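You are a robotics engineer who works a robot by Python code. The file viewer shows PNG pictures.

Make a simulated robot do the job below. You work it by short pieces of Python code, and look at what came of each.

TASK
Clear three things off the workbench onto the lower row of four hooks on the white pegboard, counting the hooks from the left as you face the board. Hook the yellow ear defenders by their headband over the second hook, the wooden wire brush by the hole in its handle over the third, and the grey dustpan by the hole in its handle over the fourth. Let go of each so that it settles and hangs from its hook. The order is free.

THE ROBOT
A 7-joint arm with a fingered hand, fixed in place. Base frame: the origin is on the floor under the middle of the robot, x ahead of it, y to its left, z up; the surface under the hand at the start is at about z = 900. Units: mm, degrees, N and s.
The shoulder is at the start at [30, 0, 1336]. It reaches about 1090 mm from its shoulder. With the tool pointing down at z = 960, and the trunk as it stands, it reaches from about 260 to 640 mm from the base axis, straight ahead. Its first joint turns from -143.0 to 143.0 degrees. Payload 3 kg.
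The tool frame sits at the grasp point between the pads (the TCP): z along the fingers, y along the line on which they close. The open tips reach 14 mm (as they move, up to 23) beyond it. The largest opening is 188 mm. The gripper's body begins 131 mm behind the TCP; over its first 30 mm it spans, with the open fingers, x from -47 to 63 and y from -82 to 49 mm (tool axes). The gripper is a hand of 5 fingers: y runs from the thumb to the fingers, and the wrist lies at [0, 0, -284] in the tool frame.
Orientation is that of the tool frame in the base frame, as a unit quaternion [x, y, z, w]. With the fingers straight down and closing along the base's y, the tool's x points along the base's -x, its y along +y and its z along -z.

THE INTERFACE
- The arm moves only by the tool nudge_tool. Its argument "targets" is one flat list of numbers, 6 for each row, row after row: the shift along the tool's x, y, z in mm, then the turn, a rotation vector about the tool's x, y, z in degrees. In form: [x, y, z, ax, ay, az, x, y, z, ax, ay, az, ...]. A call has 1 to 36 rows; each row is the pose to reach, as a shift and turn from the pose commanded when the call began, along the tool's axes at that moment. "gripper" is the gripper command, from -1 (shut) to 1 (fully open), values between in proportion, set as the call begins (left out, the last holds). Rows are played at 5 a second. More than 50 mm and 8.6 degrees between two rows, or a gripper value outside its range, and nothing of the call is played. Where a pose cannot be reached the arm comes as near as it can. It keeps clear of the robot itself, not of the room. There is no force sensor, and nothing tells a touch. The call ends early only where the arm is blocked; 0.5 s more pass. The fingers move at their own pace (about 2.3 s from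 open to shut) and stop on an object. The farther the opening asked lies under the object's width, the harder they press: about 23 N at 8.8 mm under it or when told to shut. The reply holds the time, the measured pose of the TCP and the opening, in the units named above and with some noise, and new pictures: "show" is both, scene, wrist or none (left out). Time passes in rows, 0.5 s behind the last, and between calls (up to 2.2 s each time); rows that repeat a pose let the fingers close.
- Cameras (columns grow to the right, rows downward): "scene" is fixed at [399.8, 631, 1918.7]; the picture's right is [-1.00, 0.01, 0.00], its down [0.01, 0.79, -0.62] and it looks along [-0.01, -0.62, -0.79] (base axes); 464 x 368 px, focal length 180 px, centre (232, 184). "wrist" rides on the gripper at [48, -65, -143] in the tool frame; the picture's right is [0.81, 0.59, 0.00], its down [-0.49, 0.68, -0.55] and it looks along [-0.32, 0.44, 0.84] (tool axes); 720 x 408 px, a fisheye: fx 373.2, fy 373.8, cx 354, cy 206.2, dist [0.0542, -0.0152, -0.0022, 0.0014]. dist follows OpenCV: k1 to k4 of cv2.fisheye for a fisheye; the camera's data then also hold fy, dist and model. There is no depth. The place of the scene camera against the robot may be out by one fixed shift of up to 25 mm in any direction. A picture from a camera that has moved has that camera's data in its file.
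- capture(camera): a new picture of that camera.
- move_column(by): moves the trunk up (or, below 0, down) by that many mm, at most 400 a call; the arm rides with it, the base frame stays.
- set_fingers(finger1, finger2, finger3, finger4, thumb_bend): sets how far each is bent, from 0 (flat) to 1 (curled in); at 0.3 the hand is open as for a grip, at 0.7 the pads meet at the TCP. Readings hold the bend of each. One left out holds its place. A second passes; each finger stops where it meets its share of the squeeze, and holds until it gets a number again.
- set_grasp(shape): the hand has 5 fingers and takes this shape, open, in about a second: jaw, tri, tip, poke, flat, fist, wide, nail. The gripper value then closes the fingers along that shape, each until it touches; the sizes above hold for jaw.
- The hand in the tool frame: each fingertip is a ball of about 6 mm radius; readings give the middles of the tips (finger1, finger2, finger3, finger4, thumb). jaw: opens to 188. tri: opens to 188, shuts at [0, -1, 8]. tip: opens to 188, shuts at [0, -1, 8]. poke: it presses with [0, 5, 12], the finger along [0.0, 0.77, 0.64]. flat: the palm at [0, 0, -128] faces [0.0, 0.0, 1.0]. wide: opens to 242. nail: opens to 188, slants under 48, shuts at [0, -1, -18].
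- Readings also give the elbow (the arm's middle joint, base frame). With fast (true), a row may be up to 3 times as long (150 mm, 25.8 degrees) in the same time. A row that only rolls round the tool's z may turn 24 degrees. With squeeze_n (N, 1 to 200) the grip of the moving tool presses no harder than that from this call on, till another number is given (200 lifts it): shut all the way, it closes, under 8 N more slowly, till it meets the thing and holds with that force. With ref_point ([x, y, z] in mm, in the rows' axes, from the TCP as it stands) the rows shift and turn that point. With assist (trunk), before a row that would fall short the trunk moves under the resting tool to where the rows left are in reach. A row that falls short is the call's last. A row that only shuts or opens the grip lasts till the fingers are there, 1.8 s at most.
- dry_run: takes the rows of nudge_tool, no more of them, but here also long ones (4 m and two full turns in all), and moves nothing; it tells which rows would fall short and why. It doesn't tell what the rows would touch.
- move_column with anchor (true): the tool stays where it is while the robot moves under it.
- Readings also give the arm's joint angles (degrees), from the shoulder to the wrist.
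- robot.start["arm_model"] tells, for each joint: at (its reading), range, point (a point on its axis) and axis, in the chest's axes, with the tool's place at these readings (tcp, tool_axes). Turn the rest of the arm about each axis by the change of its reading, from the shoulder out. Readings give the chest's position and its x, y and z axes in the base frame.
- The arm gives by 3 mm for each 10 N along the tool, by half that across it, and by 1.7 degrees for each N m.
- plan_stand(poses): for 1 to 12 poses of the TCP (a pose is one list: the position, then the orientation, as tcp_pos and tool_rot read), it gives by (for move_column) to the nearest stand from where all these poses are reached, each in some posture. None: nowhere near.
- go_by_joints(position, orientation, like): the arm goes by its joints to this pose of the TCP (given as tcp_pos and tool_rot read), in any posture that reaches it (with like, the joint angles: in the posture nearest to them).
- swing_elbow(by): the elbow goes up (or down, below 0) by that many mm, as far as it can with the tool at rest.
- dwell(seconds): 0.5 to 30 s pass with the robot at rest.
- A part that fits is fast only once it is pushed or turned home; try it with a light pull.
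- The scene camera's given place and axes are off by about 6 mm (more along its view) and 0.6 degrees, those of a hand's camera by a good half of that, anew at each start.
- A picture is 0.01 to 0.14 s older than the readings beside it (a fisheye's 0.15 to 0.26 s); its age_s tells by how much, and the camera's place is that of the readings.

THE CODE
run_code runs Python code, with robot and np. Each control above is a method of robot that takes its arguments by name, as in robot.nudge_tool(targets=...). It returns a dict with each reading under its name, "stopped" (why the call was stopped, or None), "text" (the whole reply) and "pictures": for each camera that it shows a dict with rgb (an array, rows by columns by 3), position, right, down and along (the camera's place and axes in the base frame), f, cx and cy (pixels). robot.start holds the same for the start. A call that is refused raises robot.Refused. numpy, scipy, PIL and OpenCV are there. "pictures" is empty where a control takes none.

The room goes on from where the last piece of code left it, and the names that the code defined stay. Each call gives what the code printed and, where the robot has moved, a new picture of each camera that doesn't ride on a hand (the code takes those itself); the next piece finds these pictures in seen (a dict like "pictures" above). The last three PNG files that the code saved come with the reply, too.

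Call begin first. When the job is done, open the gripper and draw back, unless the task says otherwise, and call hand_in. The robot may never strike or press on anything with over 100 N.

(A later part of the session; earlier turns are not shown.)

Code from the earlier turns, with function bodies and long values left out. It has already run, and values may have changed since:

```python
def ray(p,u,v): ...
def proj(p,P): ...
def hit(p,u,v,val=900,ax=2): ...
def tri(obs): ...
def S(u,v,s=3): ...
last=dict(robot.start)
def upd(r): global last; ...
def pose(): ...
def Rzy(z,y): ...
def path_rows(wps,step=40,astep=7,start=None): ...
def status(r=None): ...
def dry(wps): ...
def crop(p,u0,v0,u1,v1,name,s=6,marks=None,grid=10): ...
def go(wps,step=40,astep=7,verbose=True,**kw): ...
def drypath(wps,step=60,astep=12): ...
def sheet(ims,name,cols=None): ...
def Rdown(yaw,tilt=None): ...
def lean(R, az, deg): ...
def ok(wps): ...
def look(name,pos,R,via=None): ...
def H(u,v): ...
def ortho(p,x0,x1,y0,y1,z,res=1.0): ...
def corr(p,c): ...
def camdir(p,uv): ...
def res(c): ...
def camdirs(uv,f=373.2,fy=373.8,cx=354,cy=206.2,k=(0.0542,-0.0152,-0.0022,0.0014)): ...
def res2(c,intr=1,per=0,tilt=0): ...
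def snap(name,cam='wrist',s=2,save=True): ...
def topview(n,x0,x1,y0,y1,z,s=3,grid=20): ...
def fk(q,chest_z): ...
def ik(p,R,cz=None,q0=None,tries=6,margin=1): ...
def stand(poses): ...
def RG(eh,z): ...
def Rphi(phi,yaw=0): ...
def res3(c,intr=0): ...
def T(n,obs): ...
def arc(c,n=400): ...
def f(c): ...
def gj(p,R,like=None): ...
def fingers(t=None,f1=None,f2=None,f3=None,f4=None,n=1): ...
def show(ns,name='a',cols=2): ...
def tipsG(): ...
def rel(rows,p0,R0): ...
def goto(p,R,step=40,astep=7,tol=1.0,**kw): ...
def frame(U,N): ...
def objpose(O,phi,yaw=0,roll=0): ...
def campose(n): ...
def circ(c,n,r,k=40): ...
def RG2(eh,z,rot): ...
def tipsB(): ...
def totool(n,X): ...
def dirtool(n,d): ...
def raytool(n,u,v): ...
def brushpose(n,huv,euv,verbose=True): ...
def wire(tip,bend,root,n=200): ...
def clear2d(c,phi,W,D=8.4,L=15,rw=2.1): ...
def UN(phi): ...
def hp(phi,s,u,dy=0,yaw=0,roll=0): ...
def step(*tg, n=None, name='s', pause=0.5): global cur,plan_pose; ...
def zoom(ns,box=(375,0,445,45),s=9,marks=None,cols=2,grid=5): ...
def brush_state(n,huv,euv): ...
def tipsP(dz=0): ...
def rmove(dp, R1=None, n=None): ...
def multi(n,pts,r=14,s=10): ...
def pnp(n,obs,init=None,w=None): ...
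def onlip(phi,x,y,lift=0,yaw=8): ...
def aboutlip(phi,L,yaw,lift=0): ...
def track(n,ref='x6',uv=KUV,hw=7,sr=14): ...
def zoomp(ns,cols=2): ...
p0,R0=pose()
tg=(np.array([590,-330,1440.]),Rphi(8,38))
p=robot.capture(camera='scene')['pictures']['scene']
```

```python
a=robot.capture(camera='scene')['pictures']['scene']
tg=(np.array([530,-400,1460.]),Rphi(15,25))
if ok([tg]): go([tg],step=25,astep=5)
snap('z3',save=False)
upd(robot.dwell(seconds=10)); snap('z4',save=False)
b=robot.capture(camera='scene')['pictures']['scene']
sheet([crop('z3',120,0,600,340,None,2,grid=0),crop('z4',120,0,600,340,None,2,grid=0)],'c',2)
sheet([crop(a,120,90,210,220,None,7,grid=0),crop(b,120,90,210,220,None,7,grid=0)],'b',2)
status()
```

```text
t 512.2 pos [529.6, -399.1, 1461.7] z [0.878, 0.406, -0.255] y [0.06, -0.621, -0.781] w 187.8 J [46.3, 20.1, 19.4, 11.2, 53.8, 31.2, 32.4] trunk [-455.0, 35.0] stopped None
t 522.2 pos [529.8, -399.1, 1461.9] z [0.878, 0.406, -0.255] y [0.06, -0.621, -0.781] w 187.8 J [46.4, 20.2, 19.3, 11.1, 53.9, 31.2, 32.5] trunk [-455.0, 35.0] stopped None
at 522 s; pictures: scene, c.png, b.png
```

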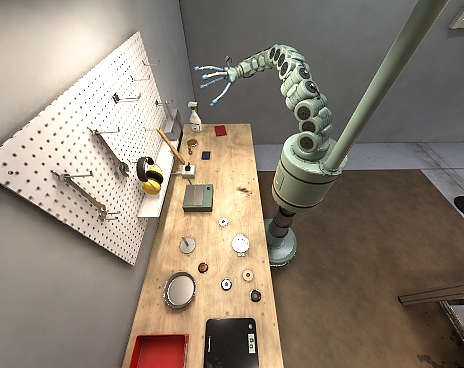

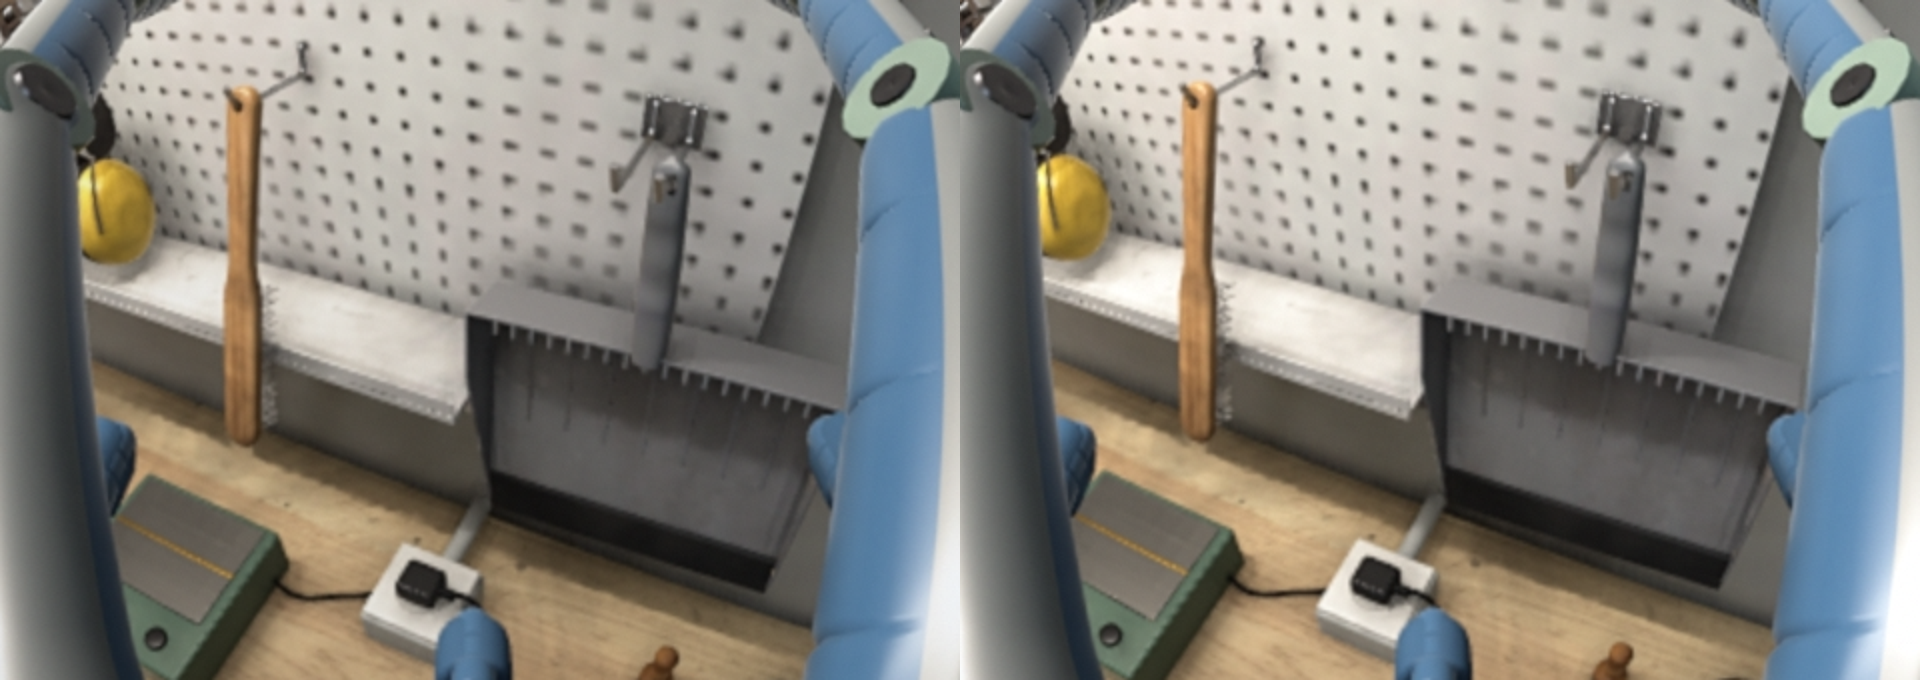

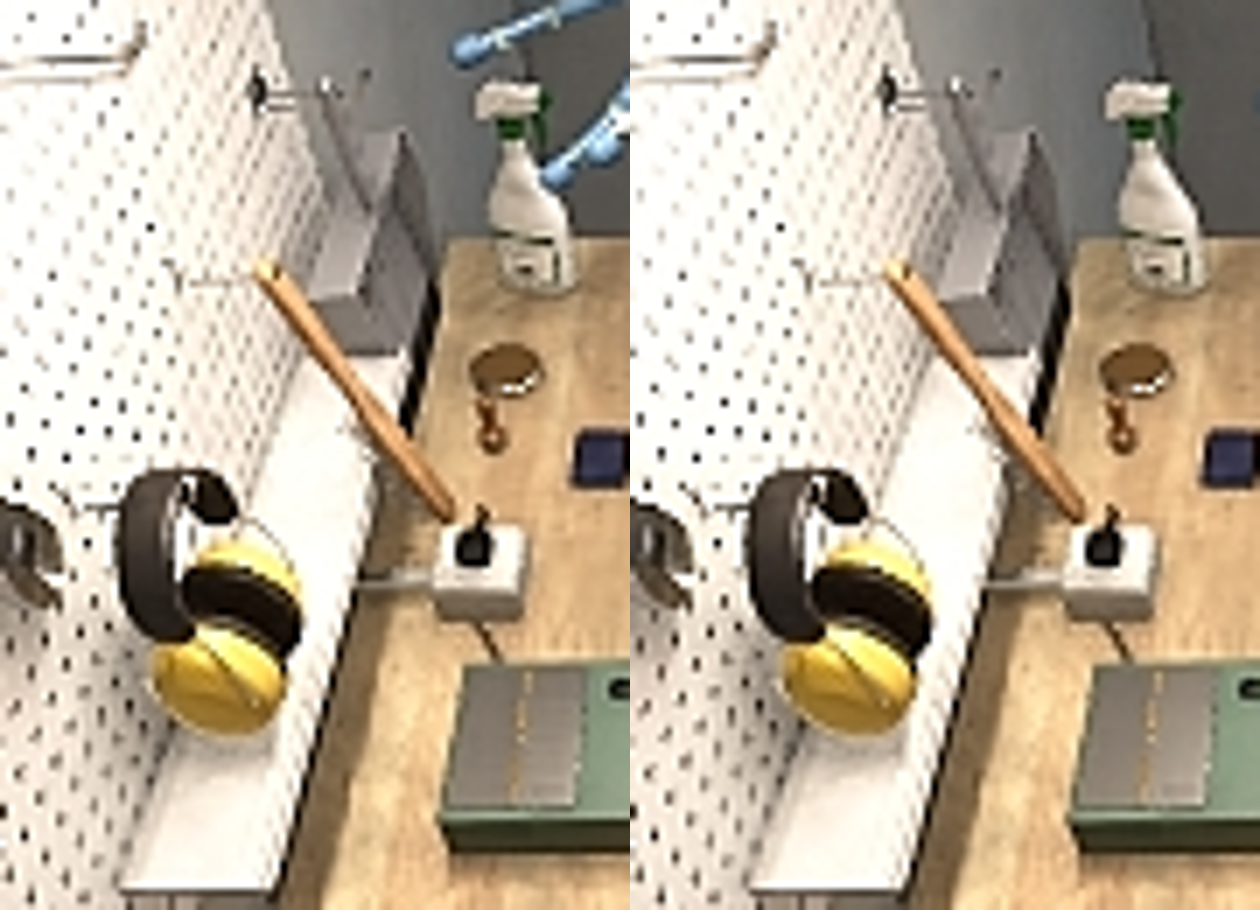

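Request:
hand_in()

```text
Handed in.
```

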